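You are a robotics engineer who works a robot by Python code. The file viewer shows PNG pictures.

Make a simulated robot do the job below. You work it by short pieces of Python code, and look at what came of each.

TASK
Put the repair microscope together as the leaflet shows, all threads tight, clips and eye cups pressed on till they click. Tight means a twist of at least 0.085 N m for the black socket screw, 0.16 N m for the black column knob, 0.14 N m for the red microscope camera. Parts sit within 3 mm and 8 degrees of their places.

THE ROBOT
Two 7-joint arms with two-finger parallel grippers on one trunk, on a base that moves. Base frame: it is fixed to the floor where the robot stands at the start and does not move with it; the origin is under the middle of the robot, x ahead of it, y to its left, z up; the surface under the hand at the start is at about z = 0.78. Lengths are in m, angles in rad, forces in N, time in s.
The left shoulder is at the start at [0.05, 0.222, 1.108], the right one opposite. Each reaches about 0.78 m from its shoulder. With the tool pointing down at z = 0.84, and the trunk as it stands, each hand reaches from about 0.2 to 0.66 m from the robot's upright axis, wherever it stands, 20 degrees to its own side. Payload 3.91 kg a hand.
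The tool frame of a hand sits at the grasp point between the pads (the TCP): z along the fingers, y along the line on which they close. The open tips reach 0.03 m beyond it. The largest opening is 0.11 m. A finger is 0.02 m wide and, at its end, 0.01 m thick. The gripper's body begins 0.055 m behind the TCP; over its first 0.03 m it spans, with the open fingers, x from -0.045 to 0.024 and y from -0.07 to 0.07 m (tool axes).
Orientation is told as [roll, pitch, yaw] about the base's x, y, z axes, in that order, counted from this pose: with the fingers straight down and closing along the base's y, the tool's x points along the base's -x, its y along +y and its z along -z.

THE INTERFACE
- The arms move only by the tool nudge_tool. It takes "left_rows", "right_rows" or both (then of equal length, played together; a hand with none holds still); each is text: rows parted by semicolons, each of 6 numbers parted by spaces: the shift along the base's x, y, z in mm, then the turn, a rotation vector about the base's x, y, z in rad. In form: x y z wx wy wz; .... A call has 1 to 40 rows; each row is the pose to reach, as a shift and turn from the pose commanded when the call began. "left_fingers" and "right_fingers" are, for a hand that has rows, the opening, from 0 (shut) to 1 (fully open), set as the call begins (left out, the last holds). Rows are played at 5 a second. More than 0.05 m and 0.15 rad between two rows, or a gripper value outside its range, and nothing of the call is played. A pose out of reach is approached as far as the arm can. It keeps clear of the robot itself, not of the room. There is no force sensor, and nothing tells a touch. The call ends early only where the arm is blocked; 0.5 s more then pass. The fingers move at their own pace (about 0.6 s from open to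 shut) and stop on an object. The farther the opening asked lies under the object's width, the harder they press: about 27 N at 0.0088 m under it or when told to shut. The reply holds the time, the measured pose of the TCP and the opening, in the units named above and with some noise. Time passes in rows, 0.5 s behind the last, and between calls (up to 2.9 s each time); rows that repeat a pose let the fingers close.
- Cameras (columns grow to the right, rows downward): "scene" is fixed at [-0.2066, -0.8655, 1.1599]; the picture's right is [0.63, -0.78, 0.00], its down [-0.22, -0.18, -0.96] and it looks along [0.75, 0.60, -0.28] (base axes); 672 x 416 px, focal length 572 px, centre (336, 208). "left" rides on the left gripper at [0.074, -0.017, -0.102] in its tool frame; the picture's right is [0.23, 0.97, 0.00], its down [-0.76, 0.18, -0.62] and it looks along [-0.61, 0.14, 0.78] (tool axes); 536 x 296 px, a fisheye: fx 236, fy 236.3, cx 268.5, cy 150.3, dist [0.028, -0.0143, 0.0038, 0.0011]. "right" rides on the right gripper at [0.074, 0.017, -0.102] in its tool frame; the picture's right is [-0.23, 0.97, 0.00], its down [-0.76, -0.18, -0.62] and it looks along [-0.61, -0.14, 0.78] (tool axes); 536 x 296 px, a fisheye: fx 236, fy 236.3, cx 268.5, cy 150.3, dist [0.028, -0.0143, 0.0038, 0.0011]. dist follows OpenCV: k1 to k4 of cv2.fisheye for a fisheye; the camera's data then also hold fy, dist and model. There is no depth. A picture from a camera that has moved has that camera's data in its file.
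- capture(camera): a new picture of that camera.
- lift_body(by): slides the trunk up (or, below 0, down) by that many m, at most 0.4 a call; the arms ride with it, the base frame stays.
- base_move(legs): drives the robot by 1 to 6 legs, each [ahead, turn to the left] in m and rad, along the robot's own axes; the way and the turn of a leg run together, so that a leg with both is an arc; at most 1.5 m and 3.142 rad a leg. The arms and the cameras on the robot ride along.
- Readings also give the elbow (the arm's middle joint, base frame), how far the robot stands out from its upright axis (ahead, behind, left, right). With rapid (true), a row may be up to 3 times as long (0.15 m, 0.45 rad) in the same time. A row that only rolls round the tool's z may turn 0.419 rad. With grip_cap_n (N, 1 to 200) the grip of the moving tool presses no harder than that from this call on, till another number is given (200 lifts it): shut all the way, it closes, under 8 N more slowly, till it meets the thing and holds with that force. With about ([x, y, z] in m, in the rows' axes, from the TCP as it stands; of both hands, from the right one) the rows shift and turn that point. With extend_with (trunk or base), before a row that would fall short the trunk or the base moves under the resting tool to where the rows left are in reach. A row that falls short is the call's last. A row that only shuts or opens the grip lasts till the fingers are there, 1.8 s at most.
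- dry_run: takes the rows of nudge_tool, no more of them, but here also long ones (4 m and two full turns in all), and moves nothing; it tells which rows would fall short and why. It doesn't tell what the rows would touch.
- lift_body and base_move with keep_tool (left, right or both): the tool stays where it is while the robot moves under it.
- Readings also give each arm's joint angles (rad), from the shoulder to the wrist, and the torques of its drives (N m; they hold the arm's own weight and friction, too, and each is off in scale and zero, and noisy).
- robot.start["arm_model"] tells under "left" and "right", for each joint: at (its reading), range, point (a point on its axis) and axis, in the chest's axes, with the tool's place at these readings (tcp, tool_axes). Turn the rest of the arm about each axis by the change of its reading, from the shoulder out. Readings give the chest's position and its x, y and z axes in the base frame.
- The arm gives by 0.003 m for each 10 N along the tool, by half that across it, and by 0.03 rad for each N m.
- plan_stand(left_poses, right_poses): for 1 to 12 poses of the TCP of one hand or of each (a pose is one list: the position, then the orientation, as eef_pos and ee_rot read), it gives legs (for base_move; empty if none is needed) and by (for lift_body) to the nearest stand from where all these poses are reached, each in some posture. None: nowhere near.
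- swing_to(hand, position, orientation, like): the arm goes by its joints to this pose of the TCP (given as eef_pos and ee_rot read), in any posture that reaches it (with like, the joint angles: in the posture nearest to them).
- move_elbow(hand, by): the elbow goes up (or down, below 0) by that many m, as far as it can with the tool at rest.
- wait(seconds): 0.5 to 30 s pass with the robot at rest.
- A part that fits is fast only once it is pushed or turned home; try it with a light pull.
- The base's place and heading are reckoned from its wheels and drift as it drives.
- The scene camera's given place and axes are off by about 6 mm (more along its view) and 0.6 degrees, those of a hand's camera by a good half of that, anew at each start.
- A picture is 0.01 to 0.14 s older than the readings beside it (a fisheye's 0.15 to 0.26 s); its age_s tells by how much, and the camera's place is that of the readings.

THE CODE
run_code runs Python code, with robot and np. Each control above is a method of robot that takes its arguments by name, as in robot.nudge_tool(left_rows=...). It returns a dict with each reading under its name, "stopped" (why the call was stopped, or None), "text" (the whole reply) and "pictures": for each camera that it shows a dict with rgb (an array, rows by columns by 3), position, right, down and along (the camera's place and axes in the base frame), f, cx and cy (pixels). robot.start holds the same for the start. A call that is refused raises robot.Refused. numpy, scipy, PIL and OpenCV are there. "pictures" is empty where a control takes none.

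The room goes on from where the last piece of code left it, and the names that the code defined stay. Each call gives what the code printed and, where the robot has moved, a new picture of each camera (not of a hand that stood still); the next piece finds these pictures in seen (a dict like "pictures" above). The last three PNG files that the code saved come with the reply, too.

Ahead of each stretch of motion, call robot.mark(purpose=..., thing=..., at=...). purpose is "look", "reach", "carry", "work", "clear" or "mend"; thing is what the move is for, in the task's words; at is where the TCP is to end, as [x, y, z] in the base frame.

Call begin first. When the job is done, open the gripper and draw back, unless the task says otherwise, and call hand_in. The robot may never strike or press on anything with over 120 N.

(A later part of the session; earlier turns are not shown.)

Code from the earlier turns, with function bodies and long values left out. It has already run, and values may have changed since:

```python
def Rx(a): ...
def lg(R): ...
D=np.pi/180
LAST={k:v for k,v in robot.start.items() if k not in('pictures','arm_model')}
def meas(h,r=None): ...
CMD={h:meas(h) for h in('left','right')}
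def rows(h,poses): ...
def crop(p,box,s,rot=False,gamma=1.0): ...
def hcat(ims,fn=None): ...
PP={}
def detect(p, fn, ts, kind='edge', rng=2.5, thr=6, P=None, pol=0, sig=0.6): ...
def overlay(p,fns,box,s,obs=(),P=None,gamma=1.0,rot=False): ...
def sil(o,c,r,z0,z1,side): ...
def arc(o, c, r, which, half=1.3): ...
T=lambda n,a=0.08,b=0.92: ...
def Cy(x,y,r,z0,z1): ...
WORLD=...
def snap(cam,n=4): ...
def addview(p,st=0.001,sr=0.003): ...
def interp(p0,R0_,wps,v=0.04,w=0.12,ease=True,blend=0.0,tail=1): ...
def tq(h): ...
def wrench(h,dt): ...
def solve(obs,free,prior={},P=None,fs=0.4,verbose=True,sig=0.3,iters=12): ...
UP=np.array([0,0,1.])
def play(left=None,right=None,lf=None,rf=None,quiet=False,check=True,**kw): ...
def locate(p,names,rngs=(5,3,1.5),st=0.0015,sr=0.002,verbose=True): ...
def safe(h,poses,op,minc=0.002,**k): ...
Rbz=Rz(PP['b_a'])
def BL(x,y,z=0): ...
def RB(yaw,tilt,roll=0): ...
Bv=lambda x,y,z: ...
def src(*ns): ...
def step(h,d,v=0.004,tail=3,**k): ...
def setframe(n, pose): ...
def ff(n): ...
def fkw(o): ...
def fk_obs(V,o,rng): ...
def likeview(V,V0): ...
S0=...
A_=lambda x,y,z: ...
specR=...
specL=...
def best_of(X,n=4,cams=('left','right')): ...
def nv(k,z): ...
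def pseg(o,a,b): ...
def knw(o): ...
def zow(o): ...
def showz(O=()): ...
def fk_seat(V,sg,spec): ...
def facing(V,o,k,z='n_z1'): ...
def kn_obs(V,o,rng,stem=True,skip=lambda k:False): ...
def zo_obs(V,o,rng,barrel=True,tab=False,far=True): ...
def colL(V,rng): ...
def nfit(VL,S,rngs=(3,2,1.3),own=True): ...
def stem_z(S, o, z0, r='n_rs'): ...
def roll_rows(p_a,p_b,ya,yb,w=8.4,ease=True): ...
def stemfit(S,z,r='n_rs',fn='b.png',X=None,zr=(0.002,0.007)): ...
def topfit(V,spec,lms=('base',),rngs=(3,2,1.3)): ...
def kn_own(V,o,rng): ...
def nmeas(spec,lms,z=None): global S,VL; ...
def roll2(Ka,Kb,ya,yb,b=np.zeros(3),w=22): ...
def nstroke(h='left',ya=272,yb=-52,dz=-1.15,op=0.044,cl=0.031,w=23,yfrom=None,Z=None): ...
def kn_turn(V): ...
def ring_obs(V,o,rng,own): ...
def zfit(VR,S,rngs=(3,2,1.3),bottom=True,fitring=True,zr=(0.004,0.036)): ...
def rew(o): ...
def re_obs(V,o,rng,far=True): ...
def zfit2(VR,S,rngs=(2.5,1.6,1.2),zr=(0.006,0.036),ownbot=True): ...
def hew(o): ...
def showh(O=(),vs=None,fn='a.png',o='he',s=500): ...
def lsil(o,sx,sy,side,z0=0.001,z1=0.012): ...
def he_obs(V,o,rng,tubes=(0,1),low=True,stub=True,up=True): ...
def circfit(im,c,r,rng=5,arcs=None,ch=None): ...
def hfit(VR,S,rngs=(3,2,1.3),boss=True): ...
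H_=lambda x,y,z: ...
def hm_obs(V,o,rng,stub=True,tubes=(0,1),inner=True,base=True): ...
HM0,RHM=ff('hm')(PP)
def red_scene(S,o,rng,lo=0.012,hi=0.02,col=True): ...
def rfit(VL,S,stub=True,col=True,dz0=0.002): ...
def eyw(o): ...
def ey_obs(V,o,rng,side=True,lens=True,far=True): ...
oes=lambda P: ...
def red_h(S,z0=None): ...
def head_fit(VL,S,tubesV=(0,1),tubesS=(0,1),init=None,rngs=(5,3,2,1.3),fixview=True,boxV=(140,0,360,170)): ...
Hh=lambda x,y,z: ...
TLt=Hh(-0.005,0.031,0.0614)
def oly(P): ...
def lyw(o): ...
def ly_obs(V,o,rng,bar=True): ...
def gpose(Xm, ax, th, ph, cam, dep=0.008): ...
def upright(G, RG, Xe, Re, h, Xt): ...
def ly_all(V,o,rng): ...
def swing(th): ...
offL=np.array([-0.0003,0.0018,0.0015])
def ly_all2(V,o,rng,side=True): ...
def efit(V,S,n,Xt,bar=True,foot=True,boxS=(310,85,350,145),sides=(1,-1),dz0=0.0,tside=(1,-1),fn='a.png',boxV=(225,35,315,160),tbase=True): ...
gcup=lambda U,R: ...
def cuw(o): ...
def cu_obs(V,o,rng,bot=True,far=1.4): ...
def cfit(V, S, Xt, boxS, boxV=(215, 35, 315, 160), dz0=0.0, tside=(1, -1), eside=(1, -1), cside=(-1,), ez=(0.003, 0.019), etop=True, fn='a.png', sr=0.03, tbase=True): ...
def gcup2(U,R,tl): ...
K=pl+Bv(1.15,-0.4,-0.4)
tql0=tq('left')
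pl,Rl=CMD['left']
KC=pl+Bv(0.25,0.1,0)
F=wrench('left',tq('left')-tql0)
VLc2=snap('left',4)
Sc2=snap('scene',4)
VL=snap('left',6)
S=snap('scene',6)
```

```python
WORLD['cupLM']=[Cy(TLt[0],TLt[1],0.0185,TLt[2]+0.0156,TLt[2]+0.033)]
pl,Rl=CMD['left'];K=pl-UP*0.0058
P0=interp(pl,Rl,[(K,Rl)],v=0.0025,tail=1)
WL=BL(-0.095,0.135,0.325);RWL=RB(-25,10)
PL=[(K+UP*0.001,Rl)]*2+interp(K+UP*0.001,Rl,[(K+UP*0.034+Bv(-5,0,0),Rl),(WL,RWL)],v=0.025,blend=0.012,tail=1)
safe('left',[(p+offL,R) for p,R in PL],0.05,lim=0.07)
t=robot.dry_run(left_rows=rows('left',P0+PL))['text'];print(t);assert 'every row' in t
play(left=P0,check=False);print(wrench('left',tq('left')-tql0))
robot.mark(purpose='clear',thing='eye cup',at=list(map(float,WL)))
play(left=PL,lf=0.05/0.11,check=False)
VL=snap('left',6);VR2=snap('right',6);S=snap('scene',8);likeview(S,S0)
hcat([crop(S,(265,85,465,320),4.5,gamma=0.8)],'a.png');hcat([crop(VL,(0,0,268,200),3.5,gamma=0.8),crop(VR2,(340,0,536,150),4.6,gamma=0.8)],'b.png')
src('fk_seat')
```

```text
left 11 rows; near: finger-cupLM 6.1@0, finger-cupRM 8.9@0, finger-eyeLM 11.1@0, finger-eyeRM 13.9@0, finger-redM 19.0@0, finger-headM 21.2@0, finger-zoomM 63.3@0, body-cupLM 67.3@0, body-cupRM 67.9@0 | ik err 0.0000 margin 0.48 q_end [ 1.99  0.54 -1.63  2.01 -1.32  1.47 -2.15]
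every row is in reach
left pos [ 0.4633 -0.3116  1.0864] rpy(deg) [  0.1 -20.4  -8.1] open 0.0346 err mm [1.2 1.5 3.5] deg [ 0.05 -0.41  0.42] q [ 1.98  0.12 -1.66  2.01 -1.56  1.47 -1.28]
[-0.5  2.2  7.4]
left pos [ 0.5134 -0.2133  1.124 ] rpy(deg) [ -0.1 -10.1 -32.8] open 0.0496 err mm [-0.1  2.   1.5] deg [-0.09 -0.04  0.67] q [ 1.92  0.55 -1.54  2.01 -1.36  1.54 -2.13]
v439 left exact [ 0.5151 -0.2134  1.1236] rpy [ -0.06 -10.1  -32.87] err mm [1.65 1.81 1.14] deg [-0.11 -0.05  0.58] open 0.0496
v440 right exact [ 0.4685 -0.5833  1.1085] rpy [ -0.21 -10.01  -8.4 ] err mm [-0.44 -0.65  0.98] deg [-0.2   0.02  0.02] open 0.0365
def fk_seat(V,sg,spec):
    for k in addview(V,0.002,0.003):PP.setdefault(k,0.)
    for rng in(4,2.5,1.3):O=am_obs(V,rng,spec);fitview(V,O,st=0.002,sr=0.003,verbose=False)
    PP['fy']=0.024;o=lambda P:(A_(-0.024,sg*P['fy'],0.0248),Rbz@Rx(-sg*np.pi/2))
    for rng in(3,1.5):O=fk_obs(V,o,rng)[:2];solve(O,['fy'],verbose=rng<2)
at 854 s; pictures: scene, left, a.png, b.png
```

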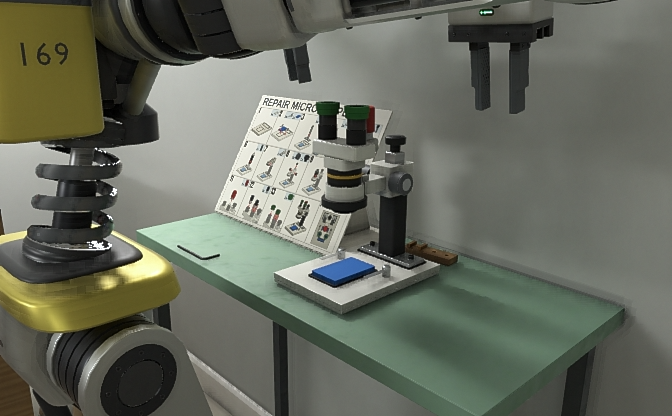

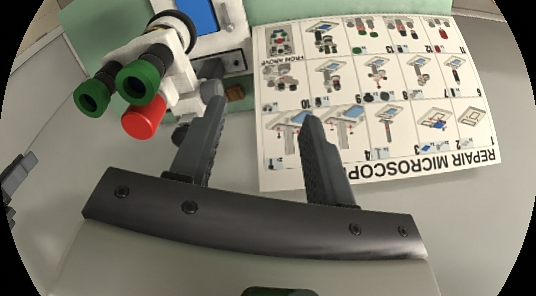

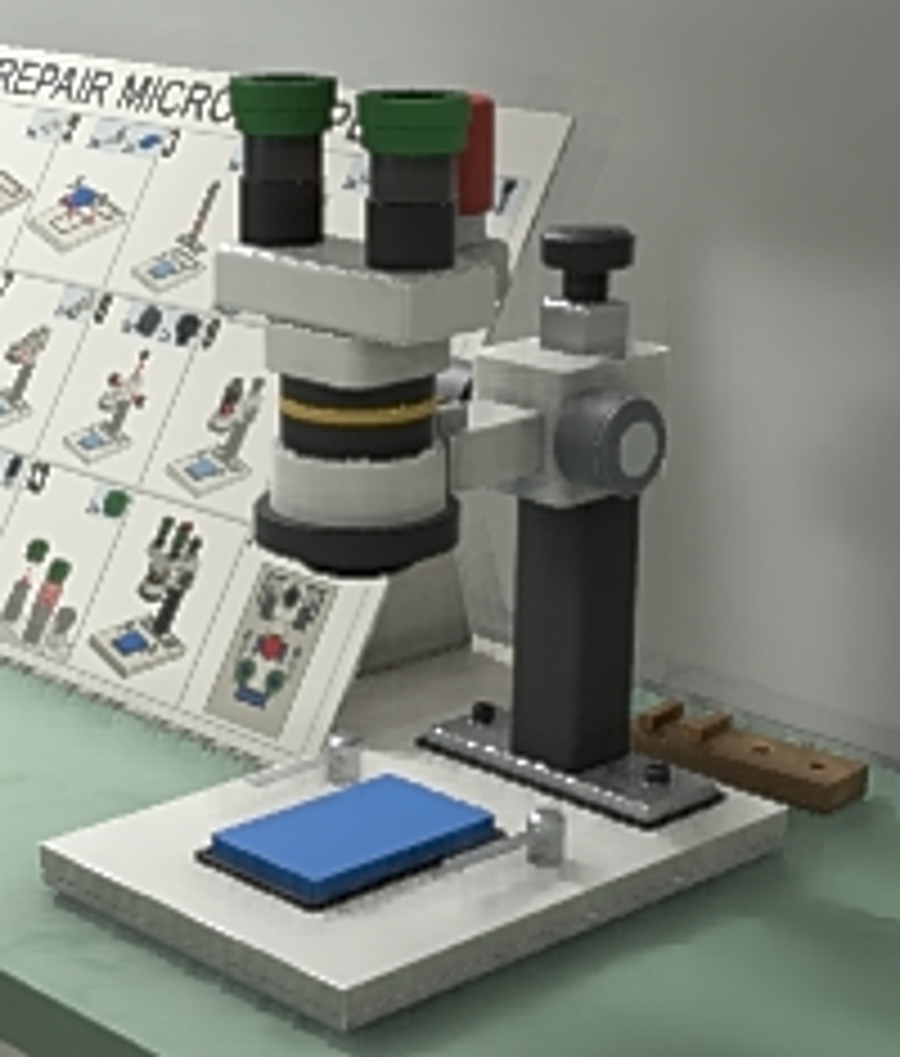

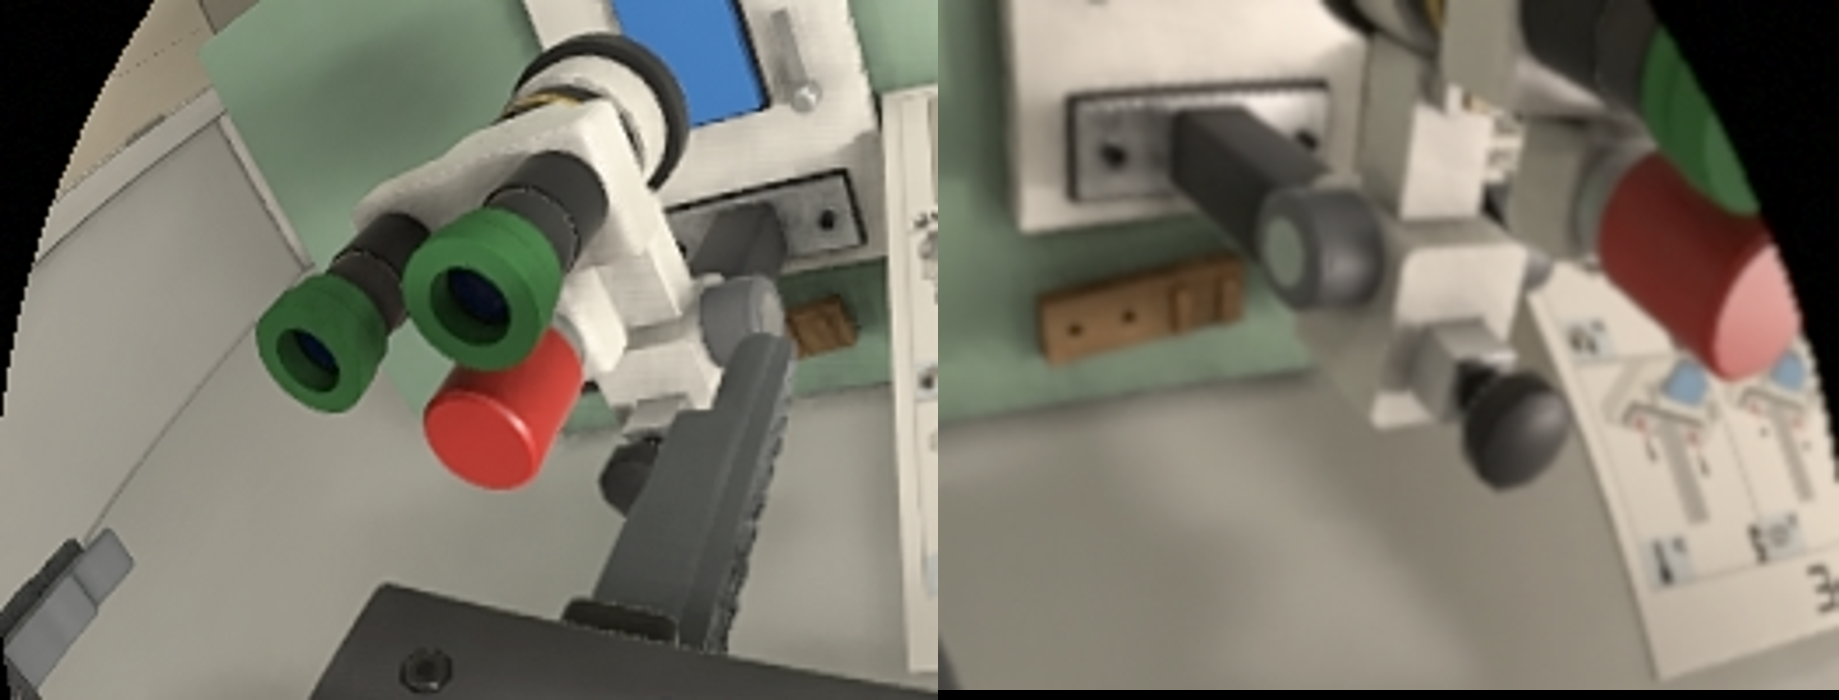

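```python
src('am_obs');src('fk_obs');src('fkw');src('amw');print(specL,specR)
VLf=VL;VRf=VR2;Sf=S
okn=lambda sg,fy:(lambda P:(A_(-0.024,sg*fy,0.0248),Rbz@Rx(-sg*np.pi/2)))
def flat(w):
    return sum([v if isinstance(v,list) else [v] for v in w.values()],[]) if isinstance(w,dict) else w
OL=locate(VL,['base','mat']);OLr=locate(VR2,['base','holder'])
hcat([overlay(VL,flat(fkw(okn(1,0.024))),(170,55,240,125),9,gamma=1.0),overlay(VR2,flat(fkw(okn(-1,0.024))),(400,20,470,90),9,gamma=0.9),overlay(S,flat(fkw(okn(-1,0.024))),(370,155,425,210),11.4,gamma=0.8)],'a.png')
```

```text
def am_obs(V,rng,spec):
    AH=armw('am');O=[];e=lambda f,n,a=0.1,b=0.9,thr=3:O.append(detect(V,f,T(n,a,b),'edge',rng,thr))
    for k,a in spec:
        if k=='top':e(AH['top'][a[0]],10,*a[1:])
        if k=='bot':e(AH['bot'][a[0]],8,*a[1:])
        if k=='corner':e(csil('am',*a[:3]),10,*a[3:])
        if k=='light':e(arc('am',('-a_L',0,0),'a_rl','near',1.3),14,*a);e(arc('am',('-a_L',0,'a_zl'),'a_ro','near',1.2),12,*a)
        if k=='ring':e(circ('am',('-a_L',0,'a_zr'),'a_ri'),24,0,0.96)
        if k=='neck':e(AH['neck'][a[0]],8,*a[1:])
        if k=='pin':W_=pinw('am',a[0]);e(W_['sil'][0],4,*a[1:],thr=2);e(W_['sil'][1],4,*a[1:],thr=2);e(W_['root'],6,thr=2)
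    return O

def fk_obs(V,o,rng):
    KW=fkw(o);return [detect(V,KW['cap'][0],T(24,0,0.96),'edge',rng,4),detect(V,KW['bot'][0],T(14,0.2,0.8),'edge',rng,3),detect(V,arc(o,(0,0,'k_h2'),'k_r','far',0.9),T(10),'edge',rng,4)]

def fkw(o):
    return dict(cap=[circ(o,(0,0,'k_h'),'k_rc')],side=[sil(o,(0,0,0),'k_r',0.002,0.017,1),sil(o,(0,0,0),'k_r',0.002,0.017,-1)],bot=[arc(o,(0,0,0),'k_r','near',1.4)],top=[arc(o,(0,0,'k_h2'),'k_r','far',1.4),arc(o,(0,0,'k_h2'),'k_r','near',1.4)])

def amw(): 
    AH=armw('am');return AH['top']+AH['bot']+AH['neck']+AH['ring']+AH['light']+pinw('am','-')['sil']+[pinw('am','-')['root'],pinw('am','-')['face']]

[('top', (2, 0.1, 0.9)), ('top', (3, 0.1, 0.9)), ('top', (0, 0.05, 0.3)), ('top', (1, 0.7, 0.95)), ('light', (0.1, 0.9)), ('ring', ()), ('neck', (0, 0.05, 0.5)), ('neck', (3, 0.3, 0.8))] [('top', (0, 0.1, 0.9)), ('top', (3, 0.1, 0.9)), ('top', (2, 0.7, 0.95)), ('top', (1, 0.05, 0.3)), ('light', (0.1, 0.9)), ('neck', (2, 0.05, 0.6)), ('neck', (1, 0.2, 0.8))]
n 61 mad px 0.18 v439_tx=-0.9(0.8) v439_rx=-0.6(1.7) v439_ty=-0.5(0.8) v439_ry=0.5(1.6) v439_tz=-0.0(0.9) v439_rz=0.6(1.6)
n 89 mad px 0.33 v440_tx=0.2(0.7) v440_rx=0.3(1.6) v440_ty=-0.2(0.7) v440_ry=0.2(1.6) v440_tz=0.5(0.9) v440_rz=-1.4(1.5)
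at 854 s; pictures: a.png
```

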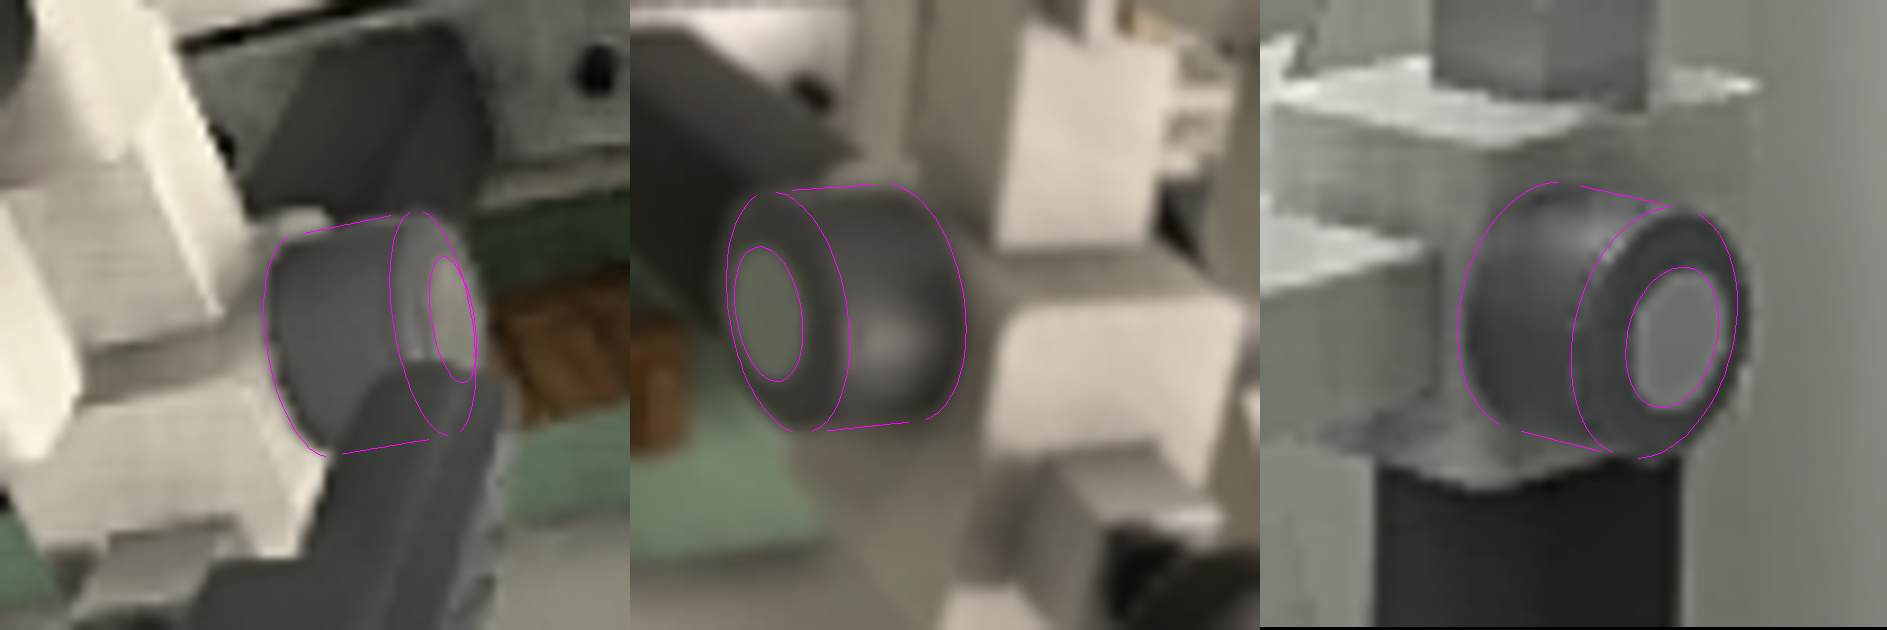

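```python
for V,sg in((VLf,1),(VRf,-1)):
    PP['fy']=0.024;o=lambda P:(A_(-0.024,sg*P['fy'],0.0248),Rbz@Rx(-sg*np.pi/2))
    for rng in(3,1.5):O=fk_obs(V,o,rng)[:2];solve(O,['fy'],verbose=rng<2)
setframe('h3',(HM0,Rbz));o=ff('h3')
def cupo(y):return lambda P:(o(P)[0]+o(P)[1]@np.array([-0.005,y,0.0614+0.024+P['cz%d'%(y>0)]]),o(P)[1])
PP.update(cz0=-0.0084,cz1=-0.0084);redo=lambda P:(o(P)[0]+o(P)[1]@np.array([0.0404,0,0.0399]),o(P)[1])
pv={k:(PP[k],v[1]) for k,v in addview(VLf,0.0015,0.002).items()}
pr={**pv,'h3_x':(HM0[0],0.001),'h3_y':(HM0[1],0.001),'h3_z':(HM0[2],0.001),'h3_u':(0,0.01),'h3_v':(0,0.01),'h3_w':(0,0.05),'cz0':(-0.0084,0.002),'cz1':(-0.0084,0.002)}
for rng in(4,2,1.3):
    O=cu_obs(VLf,cupo(0.031),rng,bot=True)+cu_obs(VLf,cupo(-0.031),rng,bot=False)+[detect(VLf,arc(redo,(0,0,'d_z1'),'d_r','far',0.9),T(10),'edge',rng,3),detect(VLf,arc(o,('-h_xt','h_yt','h_z1'),'h_ro','near',1.2),T(10),'edge',rng,4)];OS=[]
    for y in(0.031,-0.031):
        OS+=[detect(Sf,arc(o,(-0.005,y,'h_z1'),'h_ro','near',1.1),T(10),'edge',1.5,5),detect(Sf,arc(cupo(y),(0,0,'c_h'),'c_ro','far',0.8),T(8),'edge',1.5,4),detect(Sf,arc(cupo(y),(0,0,0),'c_rs','near',0.7),T(8),'edge',1.5,3)]+[detect(Sf,sil(o,(-0.005,y,0),'h_ro',0.042,0.056,s),T(5),'edge',1.5,5) for s in(1,-1)]
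    solve(O+OS+OL,list(pr),pr,verbose=('h3','cz') if rng<1.5 else False,fs=0.6)
t_,R_=o(PP);print((t_-HM0)@Rbz*1000,lg(Rbz.T@R_)/D)
w=flat(cuw(cupo(0.031)))+flat(cuw(cupo(-0.031)))+flat(rew(redo))+hew(o)['tubeB']
hcat([overlay(VLf,w,(65,30,200,150),6,gamma=0.8),overlay(Sf,w,(305,92,390,160),10.5,gamma=0.8)],'a.png')
hcat([crop(VRf,(470,20,536,110),10,gamma=0.8)],'b.png')
print(LAST['left_opening'],LAST['right_opening'],meas('left')[0],meas('right')[0])
```

```text
n 37 mad px 0.35 fy=24.4(0.1)
n 38 mad px 0.28 fy=24.0(0.1)
n 248 mad px 0.17 h3_x=473.0(0.3) h3_y=-344.6(0.3) h3_z=975.1(0.1) h3_u=-1.5(2.3) h3_v=1.8(2.4) h3_w=-2.0(2.1) cz0=-7.7(0.1) cz1=-7.8(0.1)
[-0.455  -0.1291 -0.1564] [-0.0878  0.1026 -0.1145]
0.0496 0.0365 [ 0.5134 -0.2133  1.124 ] [ 0.4695 -0.5838  1.1084]
at 854 s; pictures: a.png, b.png
```

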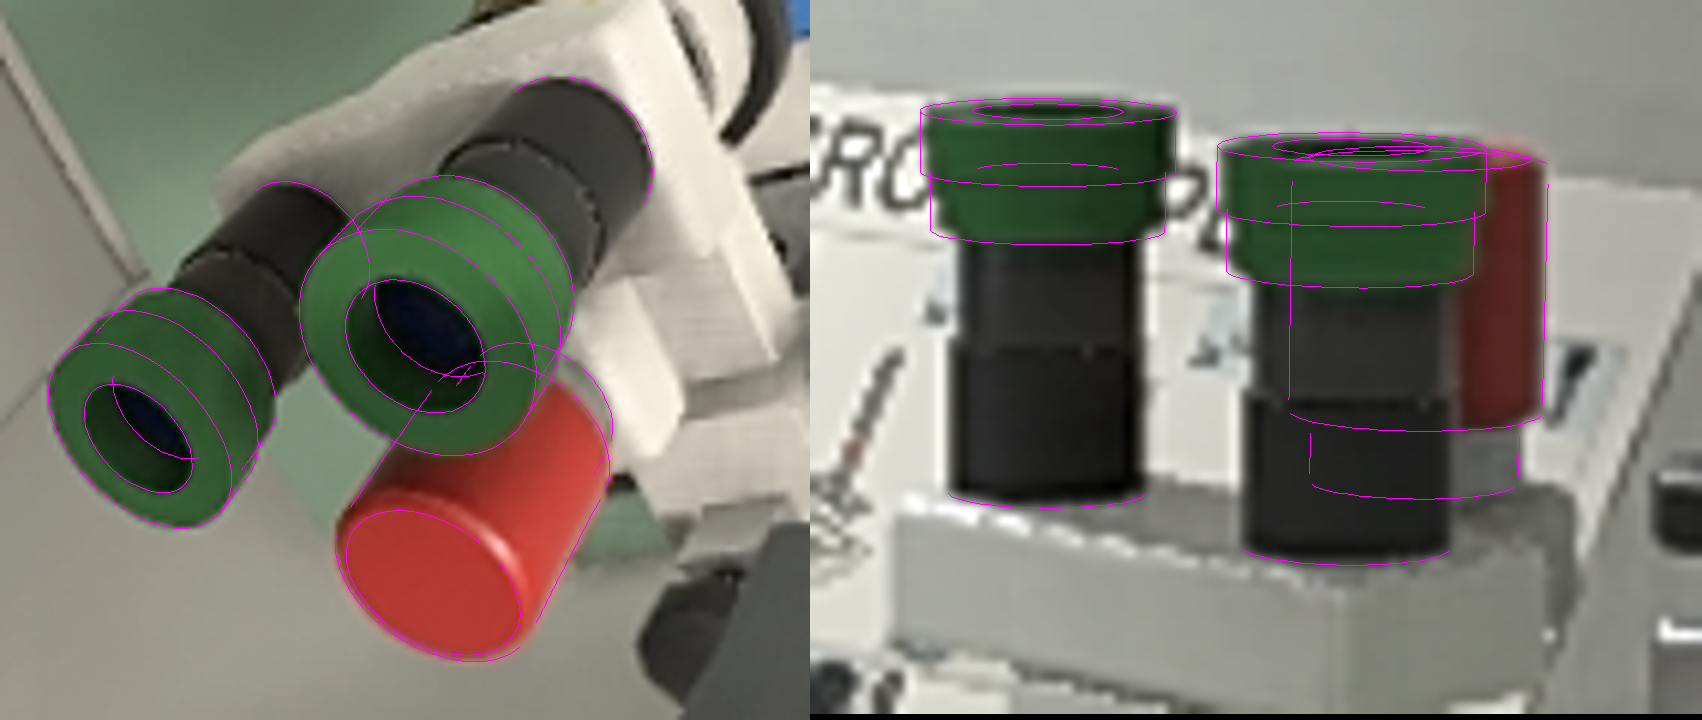

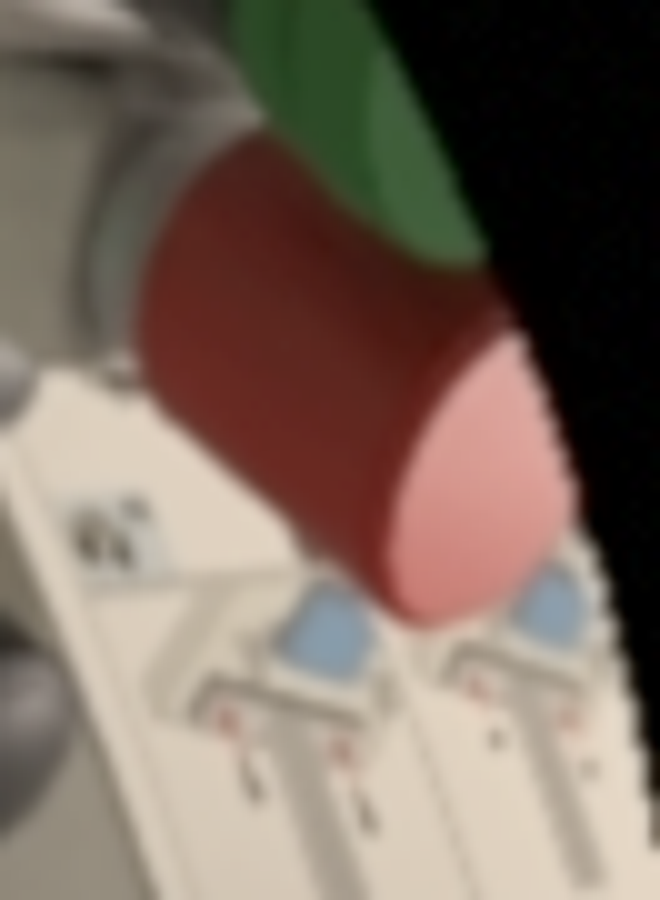

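Request:
hand_in()

```text
Handed in.
```

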